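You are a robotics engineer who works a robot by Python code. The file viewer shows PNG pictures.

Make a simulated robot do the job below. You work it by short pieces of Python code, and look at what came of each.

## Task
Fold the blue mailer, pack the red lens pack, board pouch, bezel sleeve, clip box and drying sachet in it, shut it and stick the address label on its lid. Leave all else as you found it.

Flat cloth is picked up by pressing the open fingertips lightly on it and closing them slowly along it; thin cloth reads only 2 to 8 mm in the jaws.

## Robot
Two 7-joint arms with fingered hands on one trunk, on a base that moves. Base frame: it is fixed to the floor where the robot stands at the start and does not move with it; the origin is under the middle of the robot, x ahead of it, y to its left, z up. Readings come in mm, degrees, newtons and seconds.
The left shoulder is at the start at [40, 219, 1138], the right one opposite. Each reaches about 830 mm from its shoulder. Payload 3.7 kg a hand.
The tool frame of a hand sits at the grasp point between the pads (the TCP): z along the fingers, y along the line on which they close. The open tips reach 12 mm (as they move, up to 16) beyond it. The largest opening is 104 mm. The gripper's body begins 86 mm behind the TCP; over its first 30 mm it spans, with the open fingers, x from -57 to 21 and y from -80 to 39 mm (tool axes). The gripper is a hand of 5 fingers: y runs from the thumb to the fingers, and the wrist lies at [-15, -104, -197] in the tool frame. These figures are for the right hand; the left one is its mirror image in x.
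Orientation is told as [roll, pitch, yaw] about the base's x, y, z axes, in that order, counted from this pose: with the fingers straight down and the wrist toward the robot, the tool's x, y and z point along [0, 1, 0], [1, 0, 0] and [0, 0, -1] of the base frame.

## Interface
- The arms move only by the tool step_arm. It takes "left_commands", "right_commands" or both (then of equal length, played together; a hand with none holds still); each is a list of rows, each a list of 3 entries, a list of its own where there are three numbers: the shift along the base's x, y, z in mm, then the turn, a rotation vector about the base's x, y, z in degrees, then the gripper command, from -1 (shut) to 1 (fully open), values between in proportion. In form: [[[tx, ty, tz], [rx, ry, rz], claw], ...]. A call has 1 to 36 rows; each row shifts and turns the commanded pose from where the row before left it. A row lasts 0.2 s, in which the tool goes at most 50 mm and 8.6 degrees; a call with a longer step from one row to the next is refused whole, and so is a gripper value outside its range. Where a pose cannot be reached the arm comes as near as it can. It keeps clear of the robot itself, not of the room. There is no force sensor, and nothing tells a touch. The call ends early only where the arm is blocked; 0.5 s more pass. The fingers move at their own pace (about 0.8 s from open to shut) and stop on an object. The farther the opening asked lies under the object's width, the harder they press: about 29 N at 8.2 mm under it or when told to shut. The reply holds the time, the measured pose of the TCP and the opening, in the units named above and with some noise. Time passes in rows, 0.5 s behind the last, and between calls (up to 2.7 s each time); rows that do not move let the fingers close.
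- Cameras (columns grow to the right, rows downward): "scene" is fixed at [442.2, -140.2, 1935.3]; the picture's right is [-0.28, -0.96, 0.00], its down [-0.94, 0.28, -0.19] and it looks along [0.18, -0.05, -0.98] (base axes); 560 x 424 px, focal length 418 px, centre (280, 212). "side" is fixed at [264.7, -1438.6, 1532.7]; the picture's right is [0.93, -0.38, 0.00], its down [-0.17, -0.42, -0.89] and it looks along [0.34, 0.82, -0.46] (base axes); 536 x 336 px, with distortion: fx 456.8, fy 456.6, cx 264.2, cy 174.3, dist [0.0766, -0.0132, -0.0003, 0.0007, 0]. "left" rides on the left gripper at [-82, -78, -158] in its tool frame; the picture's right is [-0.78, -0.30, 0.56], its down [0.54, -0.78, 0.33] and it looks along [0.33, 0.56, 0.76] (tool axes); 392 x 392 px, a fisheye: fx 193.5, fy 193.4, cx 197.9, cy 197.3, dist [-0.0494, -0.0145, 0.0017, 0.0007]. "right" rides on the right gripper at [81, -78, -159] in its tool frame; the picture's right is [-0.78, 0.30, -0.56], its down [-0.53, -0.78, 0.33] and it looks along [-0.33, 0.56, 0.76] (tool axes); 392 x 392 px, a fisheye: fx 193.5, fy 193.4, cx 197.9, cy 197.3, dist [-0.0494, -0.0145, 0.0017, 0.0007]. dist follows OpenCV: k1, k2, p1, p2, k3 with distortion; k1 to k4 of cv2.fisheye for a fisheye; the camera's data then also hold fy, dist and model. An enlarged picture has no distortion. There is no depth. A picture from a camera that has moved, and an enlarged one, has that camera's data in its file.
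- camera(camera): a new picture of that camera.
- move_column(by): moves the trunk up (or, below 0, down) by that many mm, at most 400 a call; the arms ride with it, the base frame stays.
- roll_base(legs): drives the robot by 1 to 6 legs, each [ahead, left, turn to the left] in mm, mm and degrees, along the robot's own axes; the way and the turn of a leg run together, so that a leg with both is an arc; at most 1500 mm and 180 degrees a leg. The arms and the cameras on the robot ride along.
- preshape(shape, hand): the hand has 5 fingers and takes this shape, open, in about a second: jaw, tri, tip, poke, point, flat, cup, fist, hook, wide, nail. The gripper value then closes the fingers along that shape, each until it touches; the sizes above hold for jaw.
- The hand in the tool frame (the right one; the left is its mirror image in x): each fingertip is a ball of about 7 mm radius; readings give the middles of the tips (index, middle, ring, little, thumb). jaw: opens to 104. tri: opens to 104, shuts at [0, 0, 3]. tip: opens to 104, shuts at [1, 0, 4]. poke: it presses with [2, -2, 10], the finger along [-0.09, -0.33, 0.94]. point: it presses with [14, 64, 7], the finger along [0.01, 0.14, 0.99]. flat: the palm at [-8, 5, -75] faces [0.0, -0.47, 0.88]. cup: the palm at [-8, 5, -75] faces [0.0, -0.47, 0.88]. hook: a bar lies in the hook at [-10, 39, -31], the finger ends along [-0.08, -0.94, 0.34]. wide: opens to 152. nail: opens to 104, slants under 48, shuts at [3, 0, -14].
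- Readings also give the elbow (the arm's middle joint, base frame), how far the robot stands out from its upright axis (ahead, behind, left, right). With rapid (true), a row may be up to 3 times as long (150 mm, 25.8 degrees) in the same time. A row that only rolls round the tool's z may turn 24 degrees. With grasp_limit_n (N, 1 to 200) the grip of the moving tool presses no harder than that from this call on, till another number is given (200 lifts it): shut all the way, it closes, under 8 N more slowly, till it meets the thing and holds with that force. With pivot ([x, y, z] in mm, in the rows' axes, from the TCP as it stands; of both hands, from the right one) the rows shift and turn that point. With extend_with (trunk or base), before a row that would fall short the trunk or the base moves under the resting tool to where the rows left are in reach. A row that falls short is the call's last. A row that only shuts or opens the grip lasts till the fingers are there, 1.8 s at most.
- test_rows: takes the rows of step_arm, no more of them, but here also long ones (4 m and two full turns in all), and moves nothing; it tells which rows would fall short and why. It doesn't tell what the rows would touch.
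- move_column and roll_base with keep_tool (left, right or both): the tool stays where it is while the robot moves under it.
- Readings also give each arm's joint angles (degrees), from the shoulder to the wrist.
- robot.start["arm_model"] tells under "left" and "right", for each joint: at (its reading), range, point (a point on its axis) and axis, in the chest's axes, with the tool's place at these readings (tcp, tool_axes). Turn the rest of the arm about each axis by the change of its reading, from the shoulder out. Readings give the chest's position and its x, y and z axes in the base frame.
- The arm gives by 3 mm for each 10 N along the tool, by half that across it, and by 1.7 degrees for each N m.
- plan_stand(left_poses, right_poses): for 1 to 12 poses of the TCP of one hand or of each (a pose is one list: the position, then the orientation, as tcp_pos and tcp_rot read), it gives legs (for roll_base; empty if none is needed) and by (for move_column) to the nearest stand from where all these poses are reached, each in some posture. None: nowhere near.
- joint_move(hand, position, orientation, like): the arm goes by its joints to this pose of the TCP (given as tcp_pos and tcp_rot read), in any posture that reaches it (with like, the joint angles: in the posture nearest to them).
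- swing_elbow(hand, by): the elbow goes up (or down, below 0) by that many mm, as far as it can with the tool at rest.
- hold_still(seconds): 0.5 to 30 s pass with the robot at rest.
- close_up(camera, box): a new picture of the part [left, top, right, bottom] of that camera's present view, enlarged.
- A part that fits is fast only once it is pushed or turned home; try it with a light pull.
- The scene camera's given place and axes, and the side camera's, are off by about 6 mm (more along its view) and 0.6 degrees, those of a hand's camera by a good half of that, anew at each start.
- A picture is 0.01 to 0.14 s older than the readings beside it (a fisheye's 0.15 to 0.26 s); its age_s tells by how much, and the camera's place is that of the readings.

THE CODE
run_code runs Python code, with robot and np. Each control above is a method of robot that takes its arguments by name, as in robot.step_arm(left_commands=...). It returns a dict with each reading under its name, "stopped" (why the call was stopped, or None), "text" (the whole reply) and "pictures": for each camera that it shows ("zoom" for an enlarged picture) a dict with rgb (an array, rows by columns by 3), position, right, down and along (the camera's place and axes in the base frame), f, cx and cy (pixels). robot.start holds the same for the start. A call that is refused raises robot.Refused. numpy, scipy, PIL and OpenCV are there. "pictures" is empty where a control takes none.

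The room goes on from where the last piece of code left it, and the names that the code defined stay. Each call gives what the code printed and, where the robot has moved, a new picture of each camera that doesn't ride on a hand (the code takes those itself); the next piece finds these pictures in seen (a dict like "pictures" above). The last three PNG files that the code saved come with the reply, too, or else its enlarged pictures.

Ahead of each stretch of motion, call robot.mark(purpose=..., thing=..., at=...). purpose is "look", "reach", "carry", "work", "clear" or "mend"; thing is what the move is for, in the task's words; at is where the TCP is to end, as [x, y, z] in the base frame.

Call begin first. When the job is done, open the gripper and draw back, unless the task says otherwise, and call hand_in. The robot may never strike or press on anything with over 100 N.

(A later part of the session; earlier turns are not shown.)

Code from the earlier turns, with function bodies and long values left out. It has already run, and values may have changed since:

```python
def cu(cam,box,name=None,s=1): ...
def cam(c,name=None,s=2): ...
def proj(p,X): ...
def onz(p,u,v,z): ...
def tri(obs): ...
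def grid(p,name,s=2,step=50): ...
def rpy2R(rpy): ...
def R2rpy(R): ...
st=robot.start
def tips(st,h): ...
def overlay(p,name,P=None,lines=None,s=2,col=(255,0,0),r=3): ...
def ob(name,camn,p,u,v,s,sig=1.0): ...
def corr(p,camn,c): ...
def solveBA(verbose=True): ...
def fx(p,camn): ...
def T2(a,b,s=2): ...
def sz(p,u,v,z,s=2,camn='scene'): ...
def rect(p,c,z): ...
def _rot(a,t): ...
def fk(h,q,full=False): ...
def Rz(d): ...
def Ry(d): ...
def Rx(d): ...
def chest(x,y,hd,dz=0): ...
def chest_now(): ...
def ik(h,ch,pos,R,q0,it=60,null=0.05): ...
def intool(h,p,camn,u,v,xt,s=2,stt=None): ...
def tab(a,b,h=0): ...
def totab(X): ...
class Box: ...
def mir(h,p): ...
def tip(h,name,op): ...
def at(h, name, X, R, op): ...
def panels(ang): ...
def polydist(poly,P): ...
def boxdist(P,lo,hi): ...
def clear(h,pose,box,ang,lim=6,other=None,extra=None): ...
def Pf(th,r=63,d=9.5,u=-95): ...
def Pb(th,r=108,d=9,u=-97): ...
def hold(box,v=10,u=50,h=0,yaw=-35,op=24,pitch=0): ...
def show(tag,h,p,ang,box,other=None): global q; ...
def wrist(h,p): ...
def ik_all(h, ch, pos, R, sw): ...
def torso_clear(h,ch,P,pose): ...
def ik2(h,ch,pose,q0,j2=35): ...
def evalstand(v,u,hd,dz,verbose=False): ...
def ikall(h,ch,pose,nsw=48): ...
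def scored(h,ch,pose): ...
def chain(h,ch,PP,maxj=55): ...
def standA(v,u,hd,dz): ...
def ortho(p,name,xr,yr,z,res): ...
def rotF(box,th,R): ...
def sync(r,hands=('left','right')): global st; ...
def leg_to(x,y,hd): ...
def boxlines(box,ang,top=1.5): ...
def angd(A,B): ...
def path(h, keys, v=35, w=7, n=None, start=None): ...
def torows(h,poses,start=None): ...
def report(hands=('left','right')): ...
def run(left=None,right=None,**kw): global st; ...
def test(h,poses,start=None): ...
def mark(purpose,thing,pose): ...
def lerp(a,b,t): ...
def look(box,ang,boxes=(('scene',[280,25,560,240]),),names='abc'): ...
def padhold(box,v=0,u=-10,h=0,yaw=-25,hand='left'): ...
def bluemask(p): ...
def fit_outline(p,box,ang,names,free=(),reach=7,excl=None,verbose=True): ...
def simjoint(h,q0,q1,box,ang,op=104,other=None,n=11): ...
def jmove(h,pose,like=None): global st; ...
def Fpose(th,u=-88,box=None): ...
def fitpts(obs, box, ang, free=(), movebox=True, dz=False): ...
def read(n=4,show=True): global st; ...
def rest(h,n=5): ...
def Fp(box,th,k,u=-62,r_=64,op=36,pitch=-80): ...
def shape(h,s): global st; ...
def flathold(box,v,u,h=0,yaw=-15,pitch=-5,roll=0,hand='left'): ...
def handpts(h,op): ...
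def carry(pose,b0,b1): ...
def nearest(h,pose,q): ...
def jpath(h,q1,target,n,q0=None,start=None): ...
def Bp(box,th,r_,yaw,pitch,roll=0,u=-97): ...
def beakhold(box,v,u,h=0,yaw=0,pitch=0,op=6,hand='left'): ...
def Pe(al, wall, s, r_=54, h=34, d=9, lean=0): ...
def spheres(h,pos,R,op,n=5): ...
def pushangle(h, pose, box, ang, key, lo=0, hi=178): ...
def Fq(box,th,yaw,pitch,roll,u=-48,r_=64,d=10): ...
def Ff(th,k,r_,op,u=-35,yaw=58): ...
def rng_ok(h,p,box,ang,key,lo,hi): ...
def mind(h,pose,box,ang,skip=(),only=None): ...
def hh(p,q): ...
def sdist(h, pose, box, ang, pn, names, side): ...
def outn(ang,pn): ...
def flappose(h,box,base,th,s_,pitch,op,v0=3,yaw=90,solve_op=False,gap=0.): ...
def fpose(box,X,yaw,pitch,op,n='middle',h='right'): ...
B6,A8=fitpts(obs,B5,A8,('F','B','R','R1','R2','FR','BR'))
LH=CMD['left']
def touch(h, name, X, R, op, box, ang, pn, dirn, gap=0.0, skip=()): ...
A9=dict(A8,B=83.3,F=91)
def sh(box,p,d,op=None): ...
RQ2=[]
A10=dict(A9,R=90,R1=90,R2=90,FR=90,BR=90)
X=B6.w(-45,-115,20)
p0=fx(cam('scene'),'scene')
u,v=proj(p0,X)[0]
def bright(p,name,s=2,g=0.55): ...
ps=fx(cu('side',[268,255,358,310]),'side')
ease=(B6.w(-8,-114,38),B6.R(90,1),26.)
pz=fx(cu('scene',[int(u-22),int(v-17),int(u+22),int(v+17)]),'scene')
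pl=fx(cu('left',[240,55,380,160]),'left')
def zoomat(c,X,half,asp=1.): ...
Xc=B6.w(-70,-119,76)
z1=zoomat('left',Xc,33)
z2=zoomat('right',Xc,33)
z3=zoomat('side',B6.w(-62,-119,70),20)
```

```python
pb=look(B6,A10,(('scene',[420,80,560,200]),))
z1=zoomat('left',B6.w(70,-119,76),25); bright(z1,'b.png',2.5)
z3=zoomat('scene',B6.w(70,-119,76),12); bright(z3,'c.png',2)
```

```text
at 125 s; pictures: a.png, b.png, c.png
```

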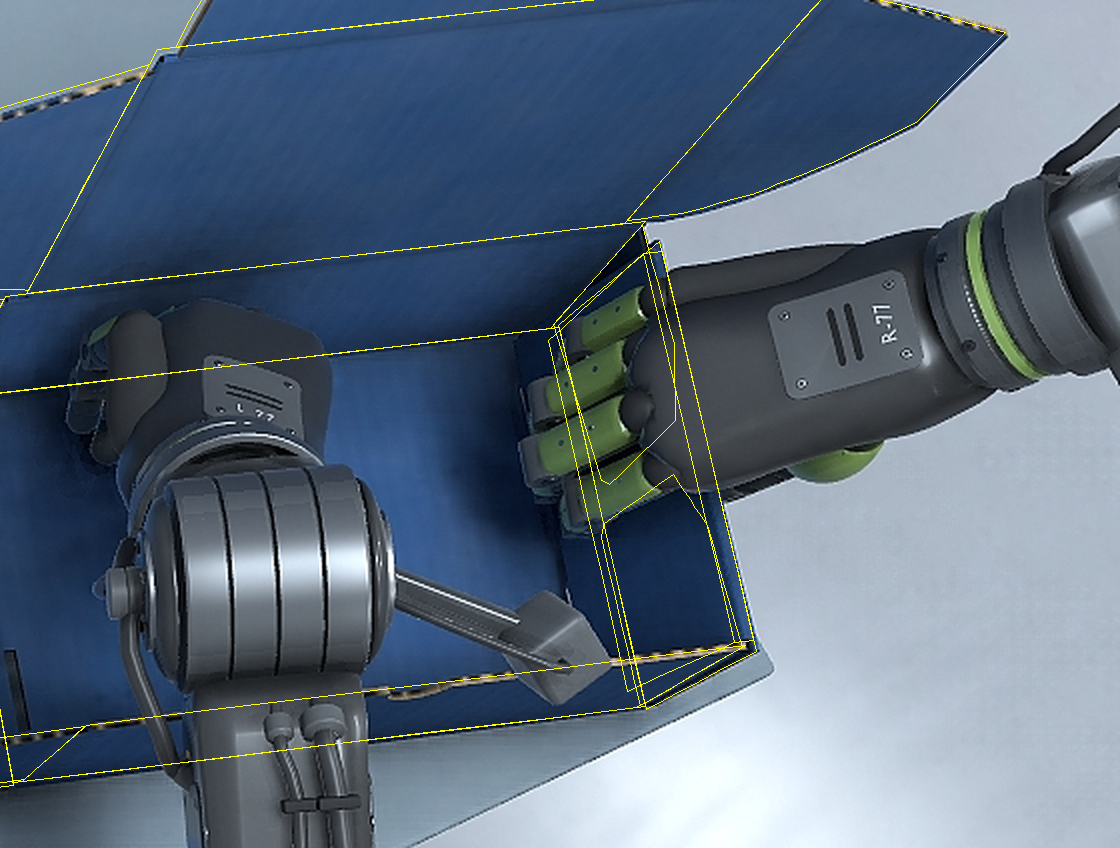

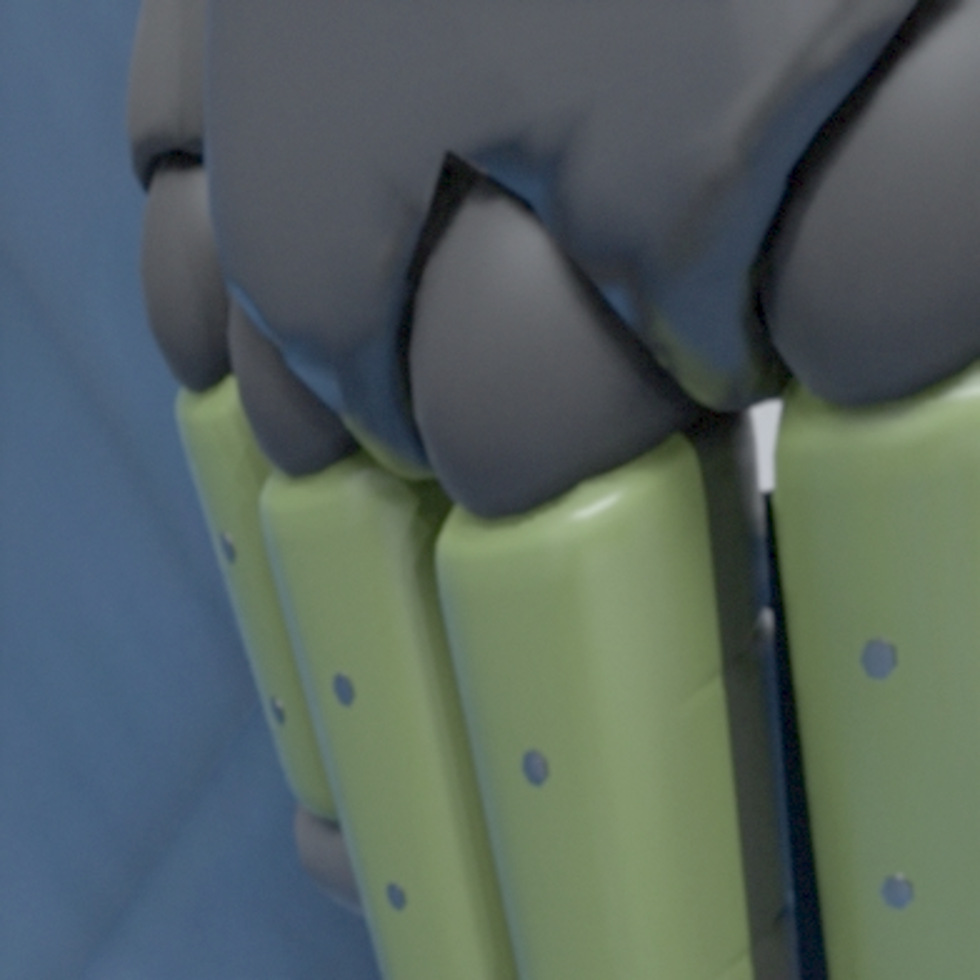

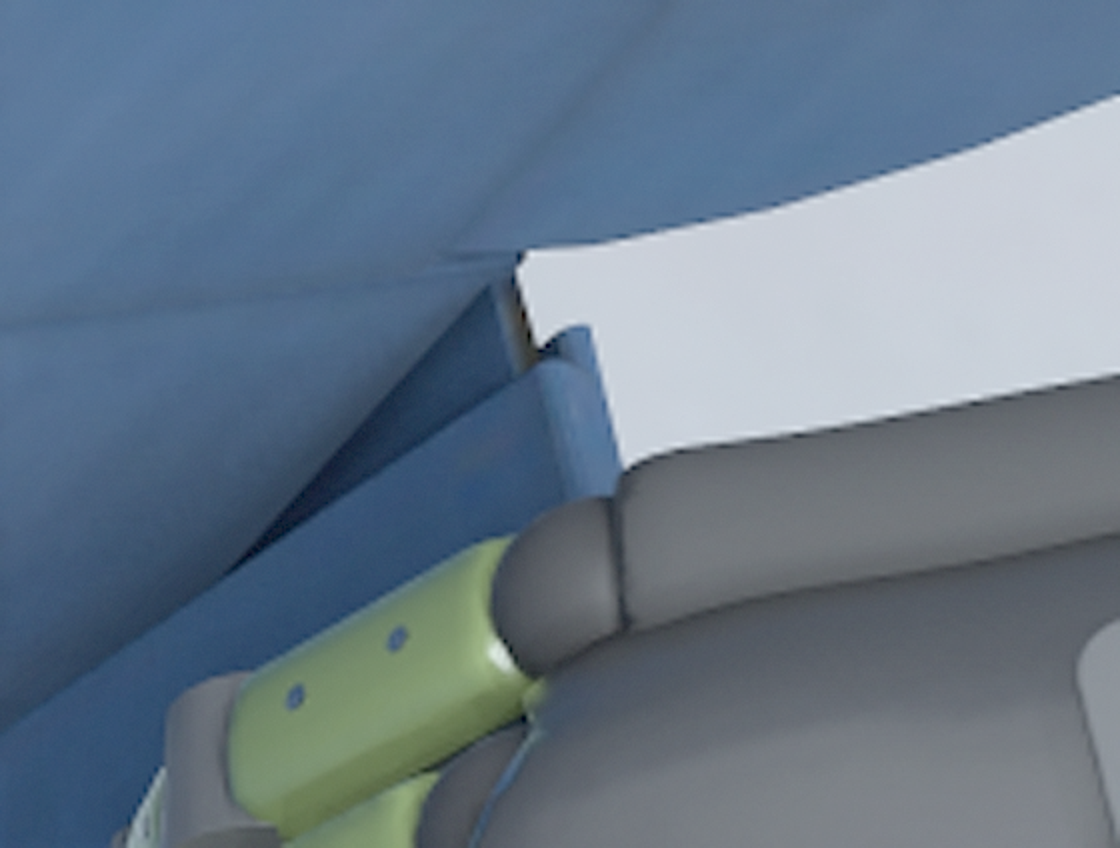

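```python
g0=(B6.w(-8,-119,38),B6.R(90,1),0.)
ok=run(right=[(B6.w(-8,-117,38),g0[1],12.),g0,g0])
print(np.round(st['right_fingertips']).tolist())
za=zoomat('left',Xc,33)
ok=run(right=[(B6.w(-8,-119,h_),g0[1],0.) for h_ in (34,30,26)])
print(np.round(st['right_fingertips']).tolist())
zb=zoomat('left',Xc,33)
from PIL import Image
def pair(ps,name,crop=None,s=2.5,g=0.55):
    ims=[]
    for p in ps:
        a=(np.clip(p['rgb']/255.,0,1)**g*255).astype(np.uint8)
        if crop: a=a[crop[1]:crop[3],crop[0]:crop[2]]
        ims.append(a)
    im=Image.fromarray(np.hstack(ims)); im.resize((int(im.width*s),int(im.height*s)),Image.BICUBIC).save(name)
pair([za,zb],'a.png',(230,190,350,290),5)
pz=fx(cu('scene',[int(u-22),int(v-17),int(u+22),int(v+17)]),'scene'); bright(pz,'b.png')
pl=zoomat('left',B6.w(-41,-115,0),25); bright(pl,'c.png',2.5)
```

```text
clock 125.9 rows 3
left tcp [684.2, -628.6, 864.2] off [0.9 0.7 9.8] rot off 0.5 open 7.1 q [56, 36, -48, 84, 74, -70, -25]
right tcp [626.4, -787.3, 887.7] off [ 1.  -1.6 -1.2] rot off 0.2 open 13.1 q [101, 24, -113, 105, 77, -37, 31]
right joints allow a turn about the tool's z of: [160.0, -170.0]
[[6.0, 11.0, 2.0], [-10.0, 12.0, 2.0], [-27.0, 12.0, -0.0], [-43.0, 12.0, -12.0], [-0.0, -7.0, -0.0]]
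clock 127.0 rows 3
left tcp [684.0, -628.8, 864.2] off [0.7 0.5 9.8] rot off 0.7 open 6.9 q [55, 36, -48, 84, 74, -70, -25]
right tcp [625.4, -785.6, 888.2] off [ 0.   0.1 11.3] rot off 0.5 open 12.3 q [101, 24, -113, 105, 76, -37, 32]
right joints allow a turn about the tool's z of: [160.0, -170.0]
[[7.0, 10.0, 3.0], [-10.0, 11.0, 2.0], [-27.0, 11.0, -0.0], [-43.0, 11.0, -12.0], [1.0, -8.0, -0.0]]
at 127 s; pictures: scene, side, a.png, b.png, c.png
```

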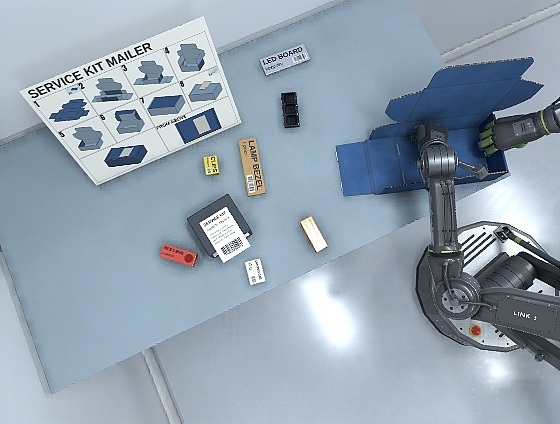

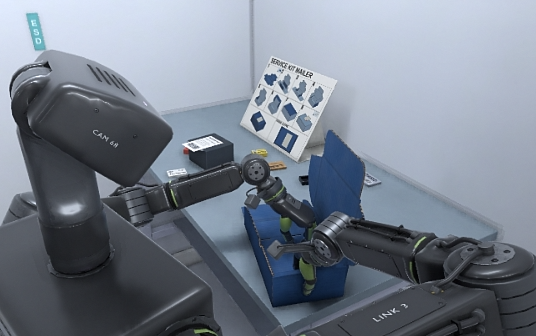

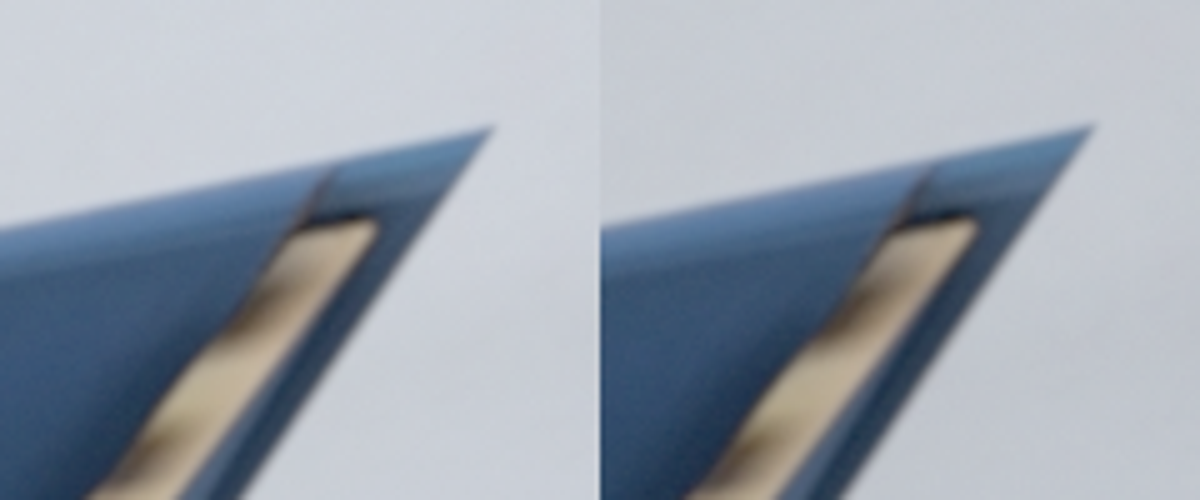

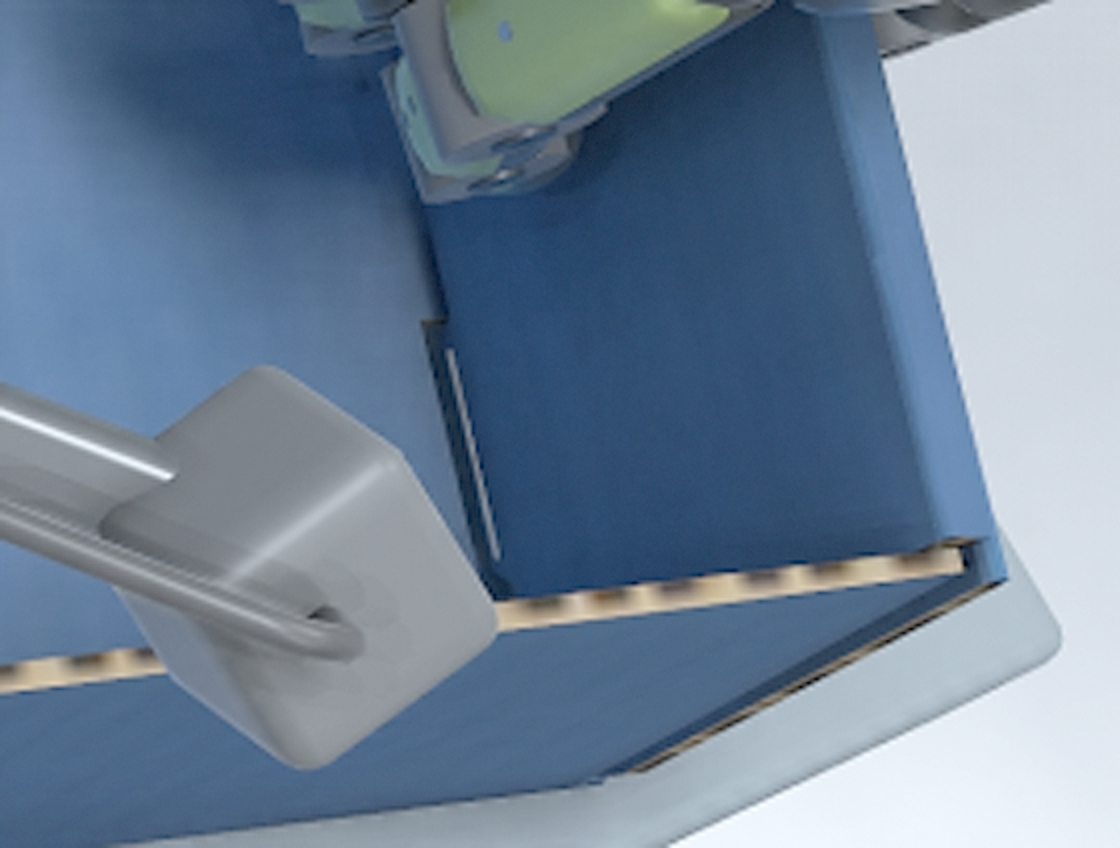

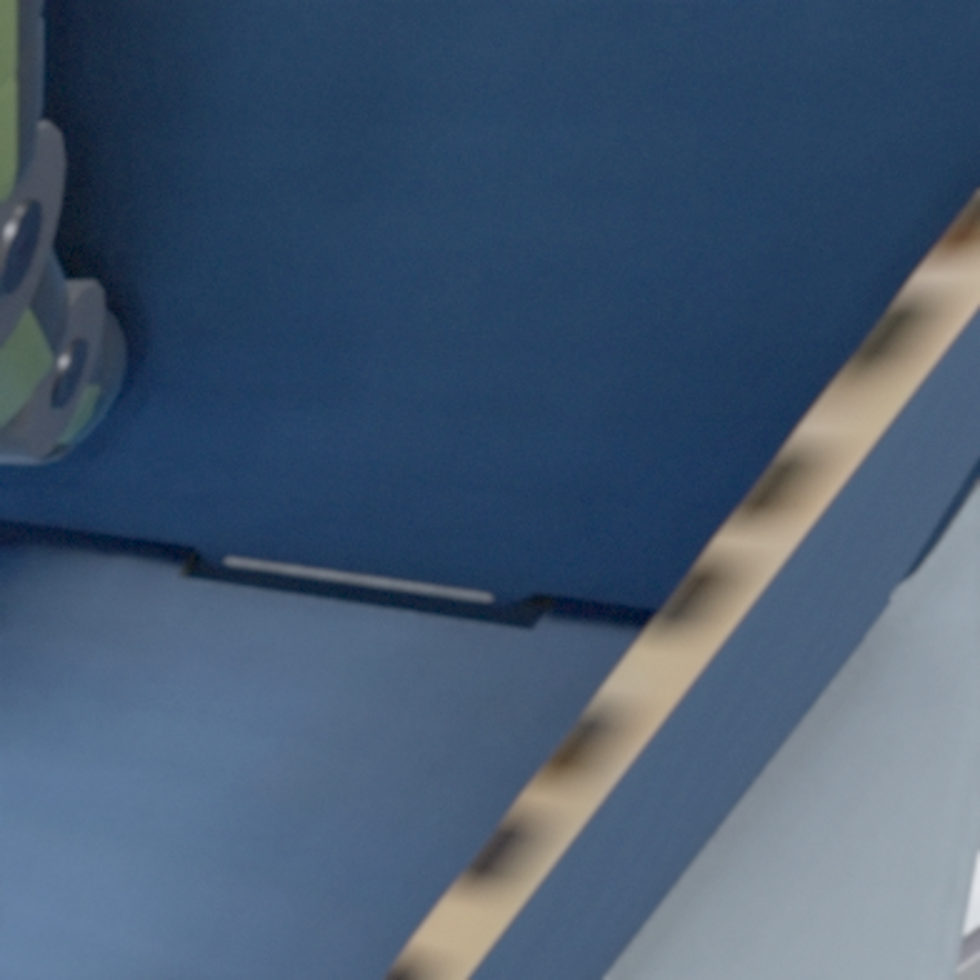

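```python
def ridge(h,box,u_,h_,pitch=-22,op=0,v0=3):
    sg=1 if h=='right' else -1
    return at(h,'middle',box.w(v0,-sg*u_,h_),box.R(sg*90,pitch),op)
ka=(B6.w(-8,-116,38),B6.R(90,1),14.)
kb=RQ2[5][0]
kc=(B6.w(-8,-103.5,60),B6.R(90,-7),42.)
kd=at('right','thumb',B6.w(-8,-131.5,76),B6.R(90,-18),30)
ke=at('right','thumb',B6.w(-8,-130.5,86.5),B6.R(90,-22),10)
kf=ridge('right',B6,116.5,92)
Arest=dict(A9,R=90,R1=35,R2=94,FR=90,BR=90)
P7=[ka]+path('right',[(kb,8),(kc,14),(kd,14),(ke,10),(kf,5)],start=ka)
for p in P7: print(B6.l(p[0]).round(1),round(p[2]),clear('right',p,B6,Arest,lim=3,other=LH))
P8=[ridge('right',B6,116.5,h_) for h_ in (88,84,80,77)]
mark('work','right side wall of the mailer',P8[-1])
ok=run(right=P7+P8)
print(np.round(st['right_fingertips']).tolist()); print(B6.l(tips(st,'right')).round(1))
pb=look(B6,A10,(('left',None),),names='c')
zb=zoomat('left',Xc,33); bright(zb,'a.png',2.5)
pz=fx(cu('scene',[450,100,530,190]),'scene'); bright(pz,'b.png')
```

```text
[  -8. -116.   38.] 14 ['FR:thumb 3', 'R:thumb -1', 'R1:thumb 2', 'R2:index -10']
[  -8.  -109.4   41.6] 30 ['R:thumb 0', 'R1:thumb 1', 'R2:middle -9']
[  -8.  -104.8   51.3] 39 ['R:thumb 0', 'R1:thumb 1', 'R2:index -8']
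[  -8.  -103.9   65.2] 41 ['R:thumb -0', 'R1:thumb 2']
[  -8.  -107.7   78.8] 35 ['R:thumb -0', 'R1:thumb 1']
[  -8.  -113.    88.7] 25 ['R:thumb 0', 'R1:thumb 0']
[  -8.  -119.9   94. ] 9 []
[  -8.  -124.5   93.1] 0 ['R1:middle 1', 'R2:middle 1']
clock 129.9 rows 12
left tcp [683.9, -628.6, 864.2] off [0.6 0.7 9.8] rot off 0.8 open 7.0 q [56, 36, -48, 84, 74, -70, -25]
right tcp [625.9, -788.2, 938.7] off [1.5 2.9 9.7] rot off 1.3 open 9.7 q [91, 40, -102, 119, 43, -28, 48]
right joints allow a turn about the tool's z of: [140.0, -200.0]
[[6.0, 6.0, 3.0], [-10.0, 6.0, 4.0], [-28.0, 2.0, 1.0], [-42.0, 2.0, -12.0], [2.0, -16.0, 2.0]]
[[ -13.  -114.6   87.4]
 [   3.4 -114.3   86.8]
 [  21.2 -118.8   88. ]
 [  35.3 -123.9  100.5]
 [  -8.5 -134.9   79.4]]
at 130 s; pictures: scene, side, c.png, a.png, b.png
```

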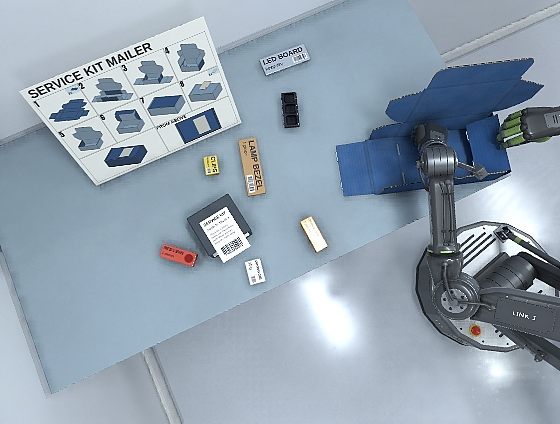

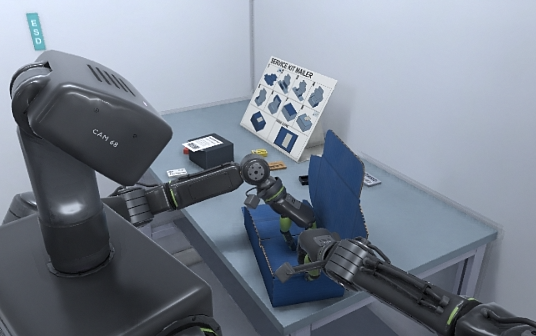

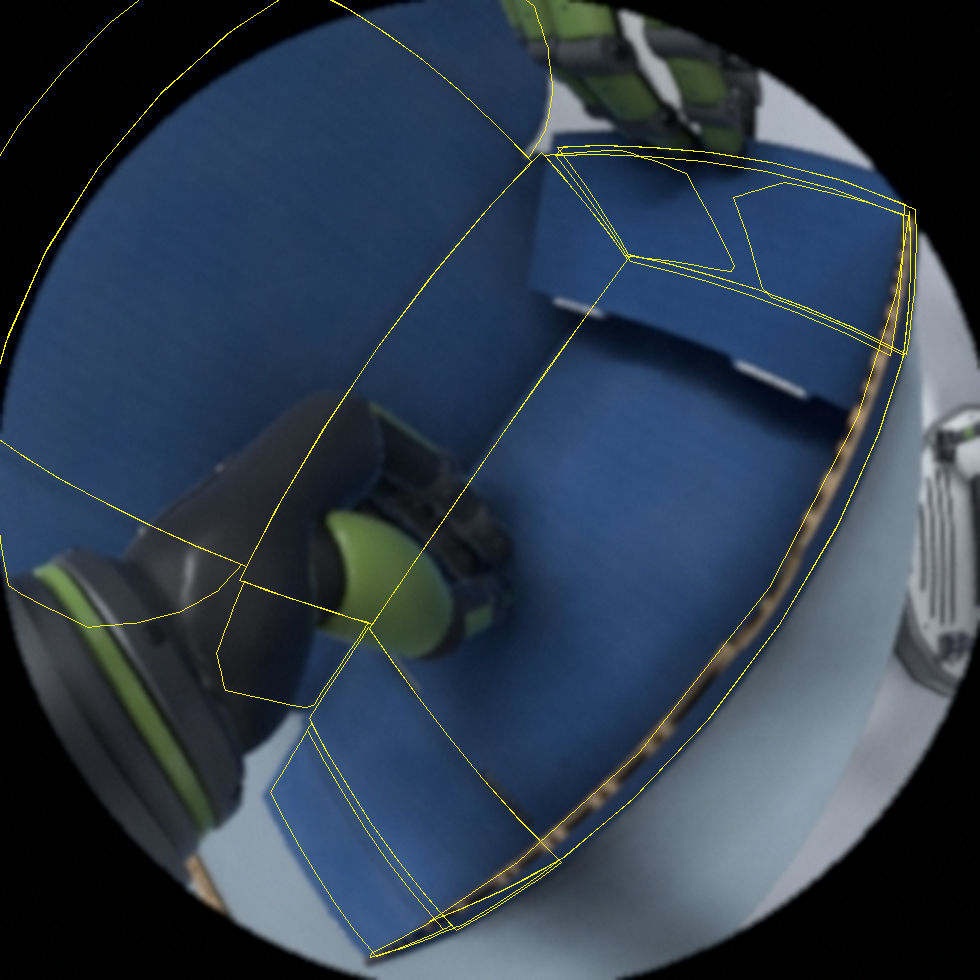

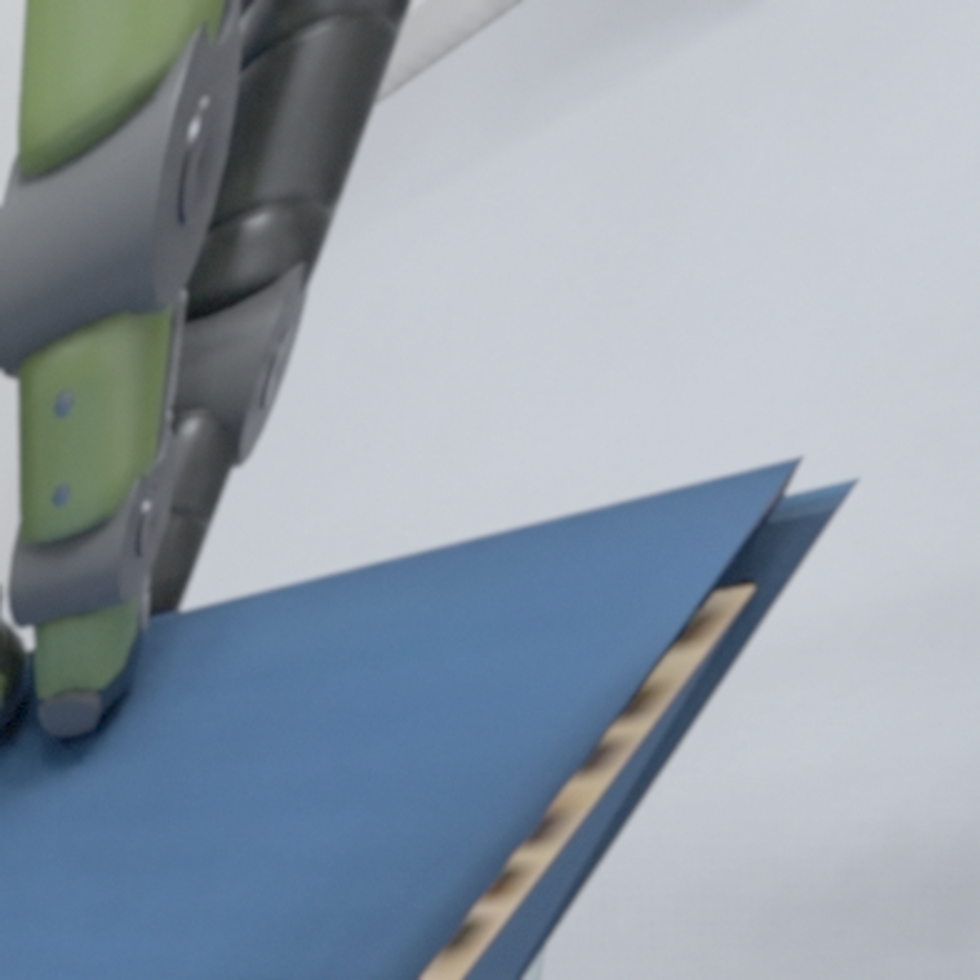

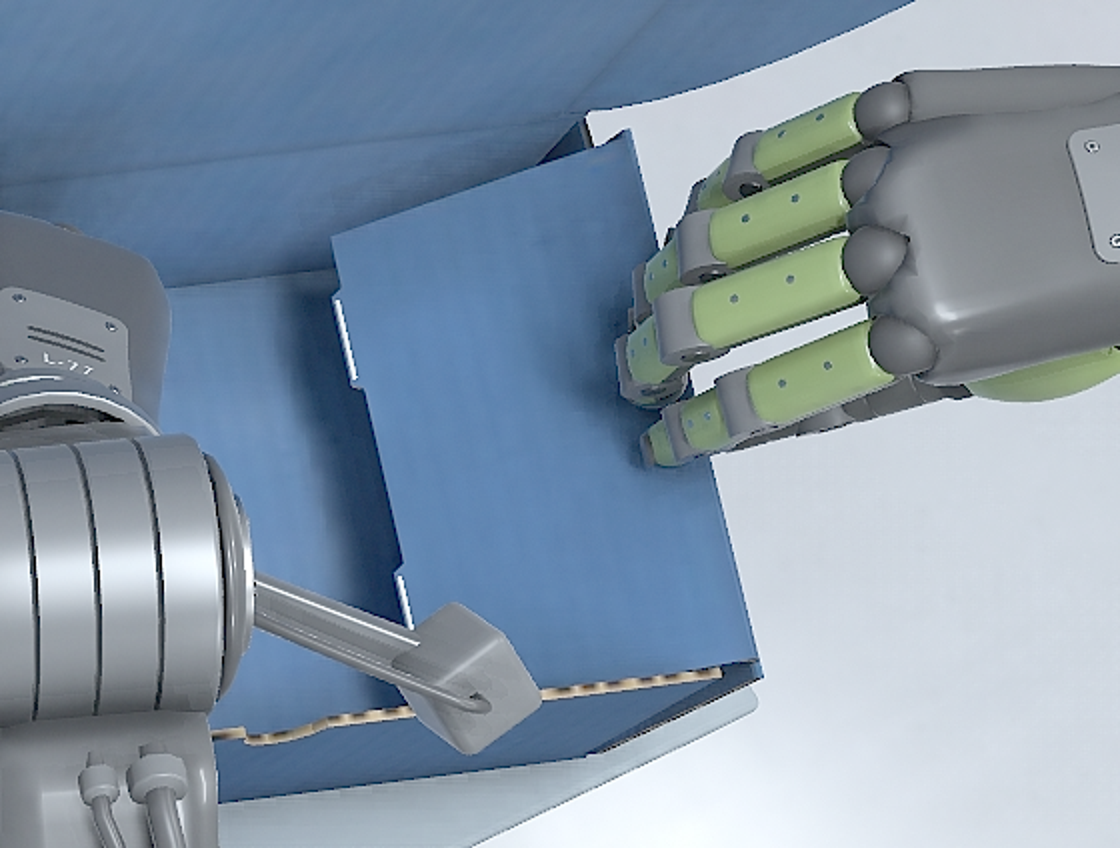

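```python
z2=zoomat('right',B6.w(-70,-122,76),40); bright(z2,'a.png',2.5)
z3=zoomat('side',B6.w(-62,-119,70),20); bright(z3,'b.png',2)
z4=zoomat('scene',B6.w(-70,-119,76),12); bright(z4,'c.png',2)
print(B6.l(z2['position']).round())
```

```text
[ -91. -258.  203.]
at 130 s; pictures: a.png, b.png, c.png
```

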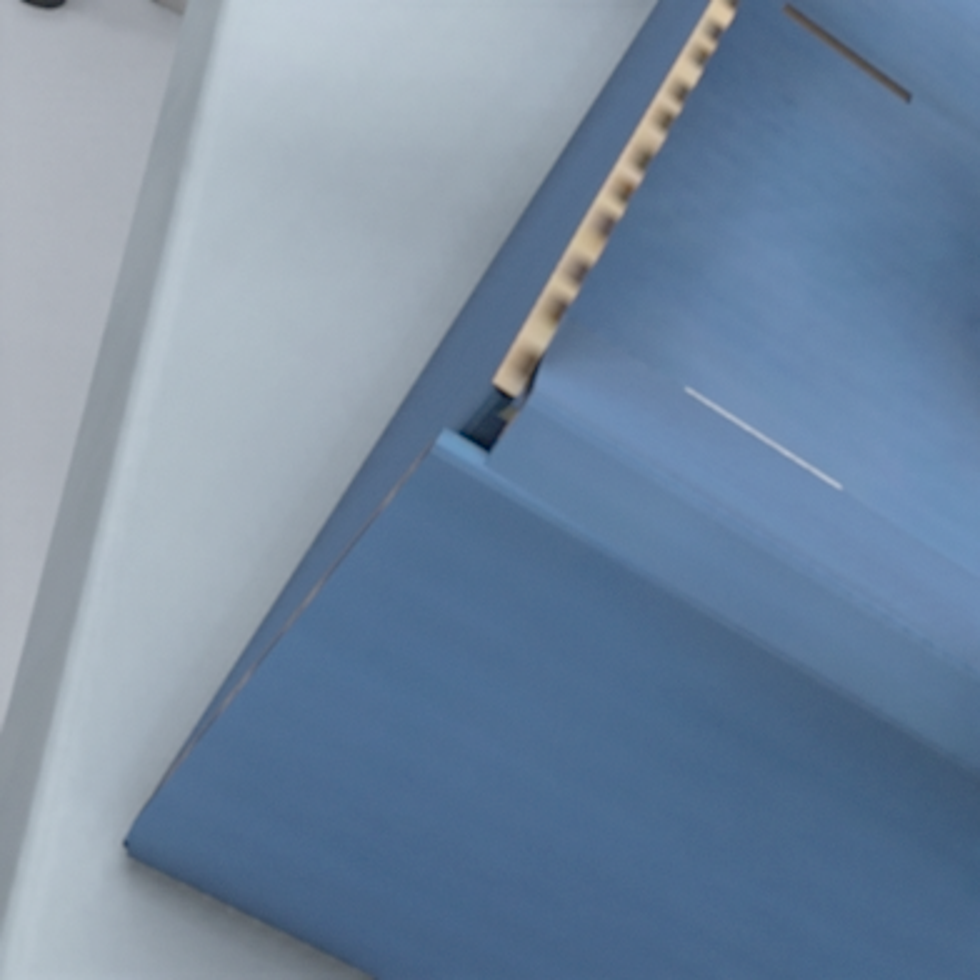

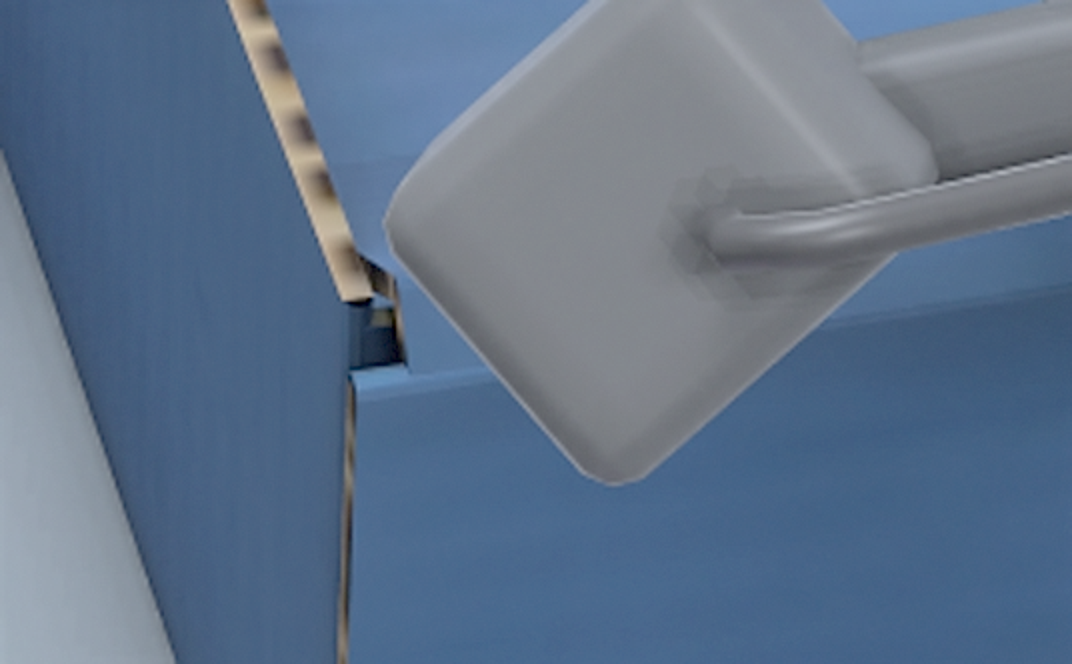

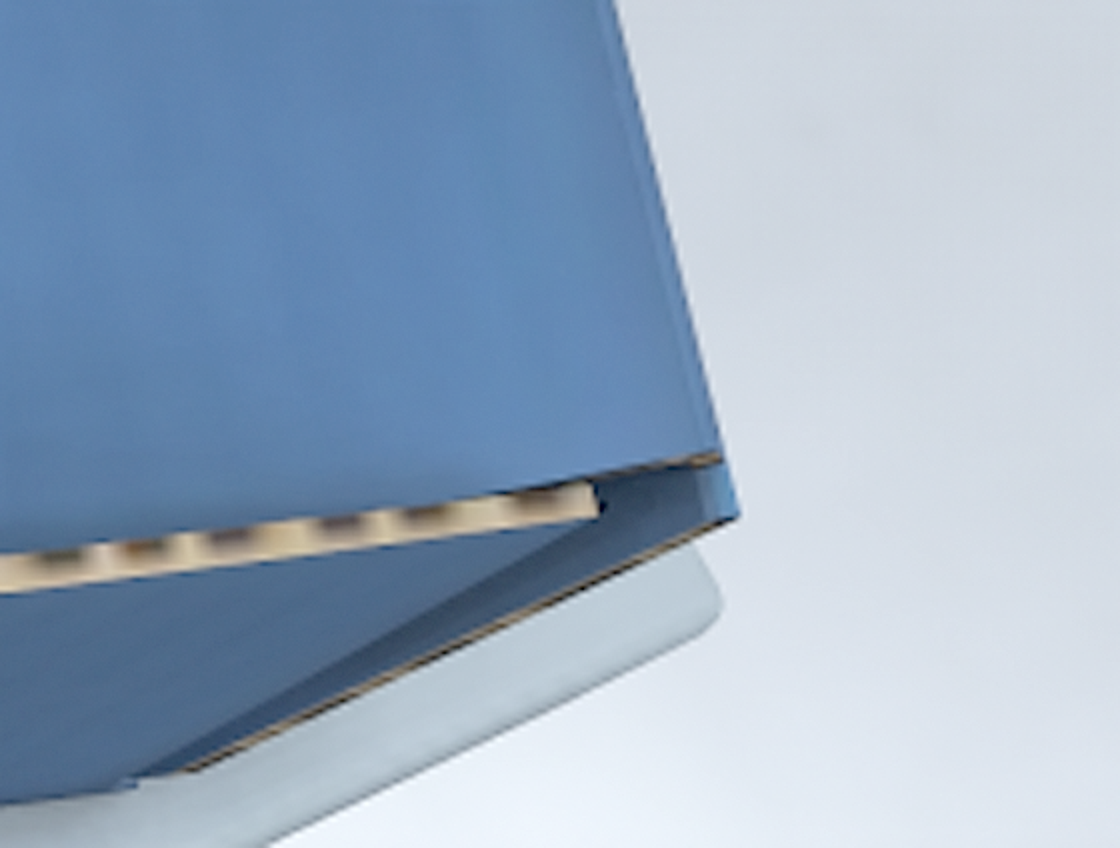

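```python
Arest=dict(A9,R=90,R1=33,R2=96,FR=90,BR=90)
s0=ridge('right',B6,116,92,-24)
s1=ridge('right',B6,117.5,96,-36)
s2=ridge('right',B6,119,95,-48)
s3=ridge('right',B6,119,90,-48)
P9=[s0]+path('right',[(s1,10),(s2,10),(s3,3)],start=s0)
for p in P9: print(B6.l(p[0]).round(1),round(p[2]),clear('right',p,B6,Arest,lim=3,other=LH))
ok=run(right=P9)
print(np.round(st['right_fingertips']).tolist()); print(B6.l(tips(st,'right')).round(1))
z1=zoomat('left',B6.w(-40,-119,76),50); bright(z1,'a.png',2.5)
z4=zoomat('scene',B6.w(-40,-119,76),22); bright(z4,'b.png',2)
z2=zoomat('right',B6.w(-45,-122,76),45); bright(z2,'c.png',2.5)
```

```text
[  -8.  -124.    92.8] 0 ['R1:index 1', 'R2:index 1']
[  -8.  -124.8   94.6] 0 []
[  -8.  -125.5   95.1] 0 []
[  -8.  -126.2   94.3] 0 ['R:thumbN 2', 'R1:thumbN 2']
[  -8.  -126.7   92.5] 0 ['R:thumbN 1', 'R1:thumbN 1', 'R2:thumb 2']
[  -8.  -126.7   90.4] 0 ['R:thumb 0', 'R1:thumb 0', 'R2:middle 2']
[  -8.  -126.7   87.5] 0 ['R:thumb -1', 'R1:thumb -1', 'R2:middle -1']
clock 131.7 rows 7
left tcp [684.1, -628.7, 864.2] off [0.8 0.6 9.8] rot off 0.6 open 7.0 q [56, 36, -48, 84, 74, -70, -25]
right tcp [624.8, -794.6, 941.1] off [ 0.7 -1.4  2.7] rot off 0.3 open 0.0 q [50, 47, -72, 120, 4, -13, 57]
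right joints allow a turn about the tool's z of: [120.0, -280.0]
[[6.0, 3.0, 4.0], [-11.0, 4.0, 5.0], [-28.0, 0.0, 1.0], [-44.0, 3.0, -12.0], [-1.0, -7.0, 3.0]]
[[ -12.9 -122.4   89.8]
 [   3.8 -121.7   90.2]
 [  20.5 -127.3   89.8]
 [  36.5 -134.7  100.2]
 [  -6.3 -130.6   83.3]]
at 132 s; pictures: scene, side, a.png, b.png, c.png
```

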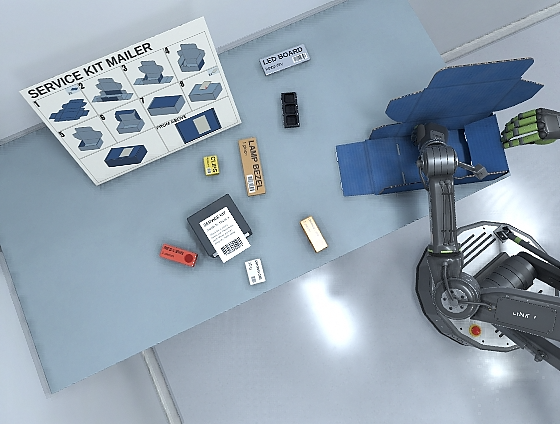

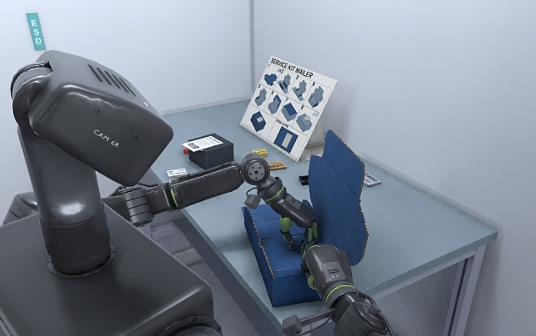

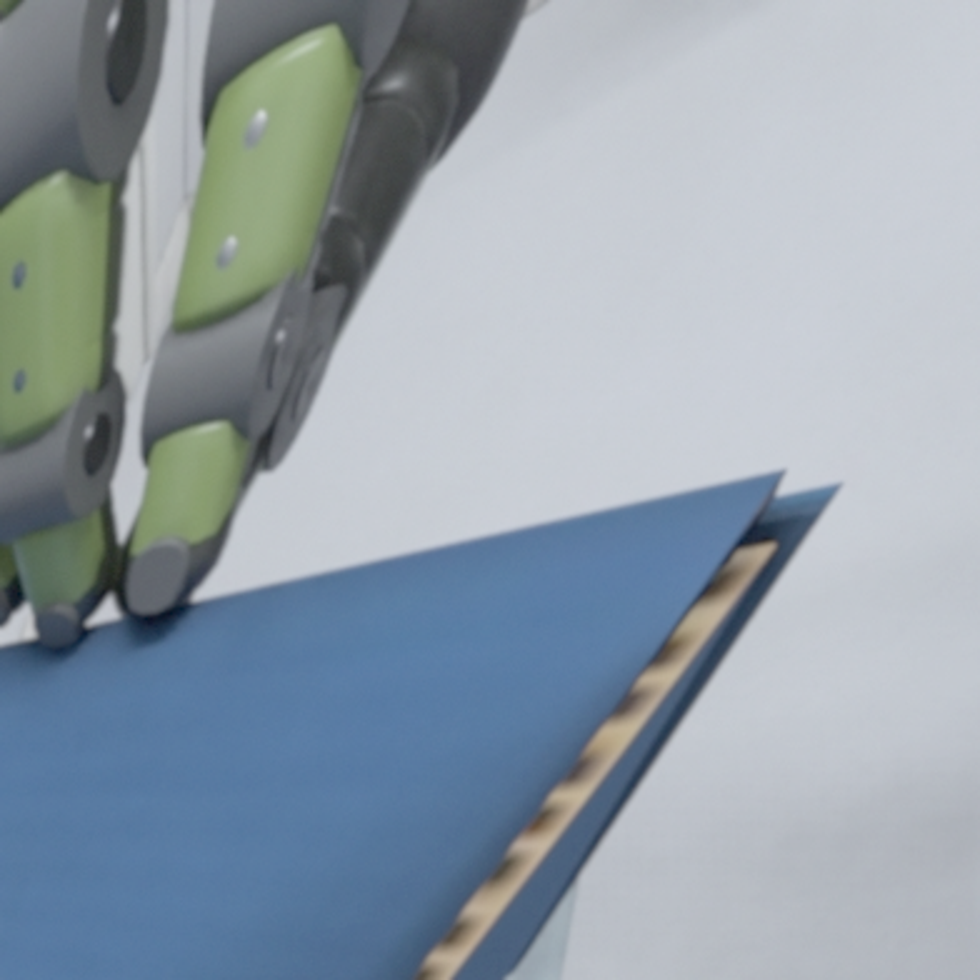

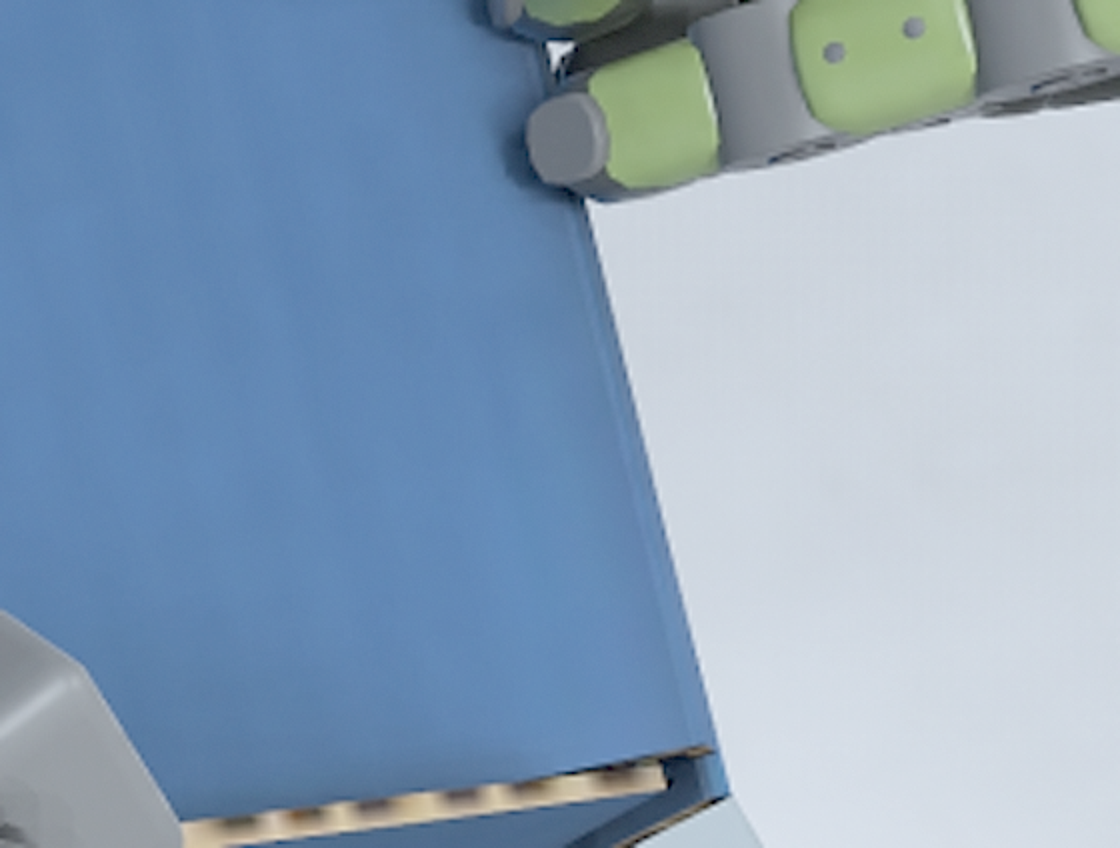

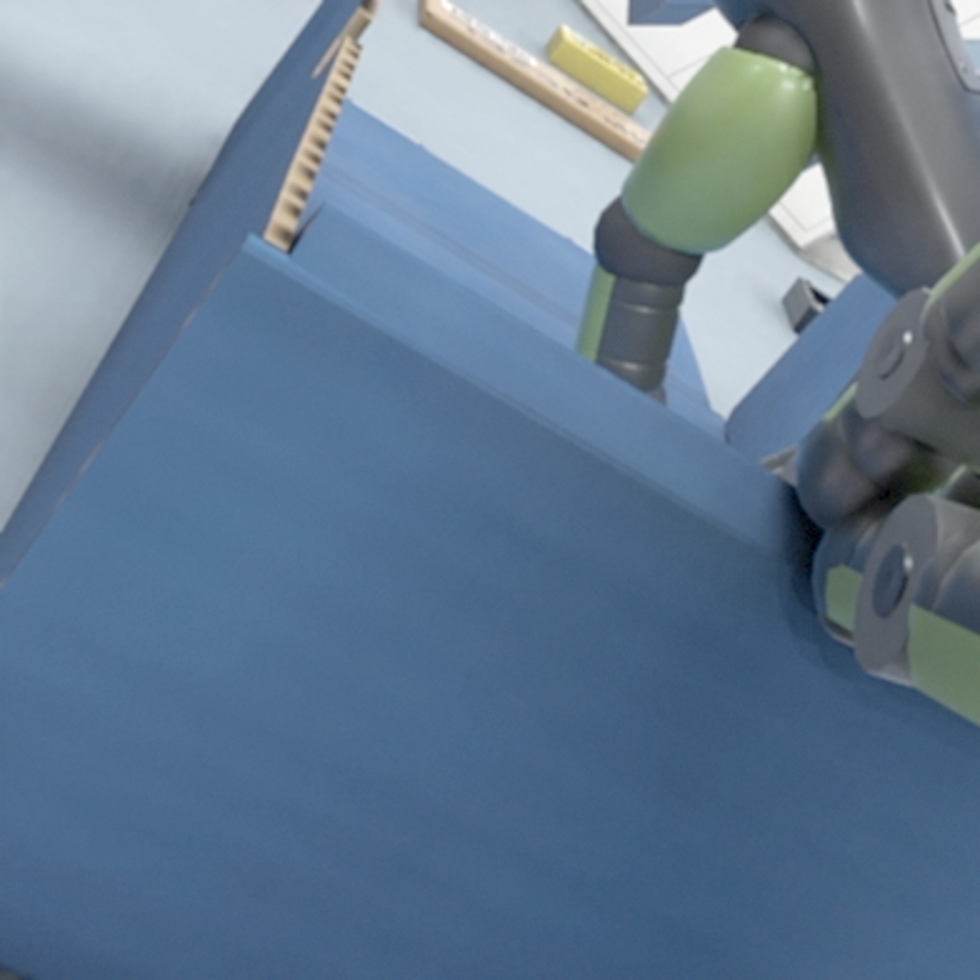

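```python
P10=[ridge('right',B6,117.5,86,-48),ridge('right',B6,116,83,-48),ridge('right',B6,116,81,-48,op=5),ridge('right',B6,115,79,-48,op=10)]
ok=run(right=P10)
def views():
    print(np.round(st['right_fingertips']).tolist()); print(B6.l(tips(st,'right')).round(1))
    z1=zoomat('left',B6.w(-30,-115,50),75); bright(z1,'a.png',2.5)
    z4=fx(cu('scene',[450,100,530,190]),'scene'); bright(z4,'b.png',2)
    z2=zoomat('right',B6.w(-45,-122,76),45); bright(z2,'c.png',2.5)
views()
```

```text
clock 133.0 rows 4
left tcp [683.9, -628.9, 864.2] off [0.6 0.4 9.8] rot off 0.6 open 6.9 q [56, 36, -48, 84, 74, -70, -25]
right tcp [624.1, -796.3, 931.0] off [-0.1 -3.8  7.3] rot off 0.8 open 11.9 q [48, 46, -71, 119, 3, -11, 56]
right joints allow a turn about the tool's z of: [110.0, -280.0]
[[6.0, 14.0, 3.0], [-12.0, 15.0, 4.0], [-28.0, 13.0, -0.0], [-42.0, 14.0, -12.0], [-0.0, -13.0, 3.0]]
[[ -13.1 -118.5   88.3]
 [   4.1 -116.9   88.7]
 [  20.1 -120.9   90.3]
 [  34.3 -129.8   98.4]
 [  -7.2 -135.7   68.1]]
at 133 s; pictures: scene, side, a.png, b.png, c.png
```

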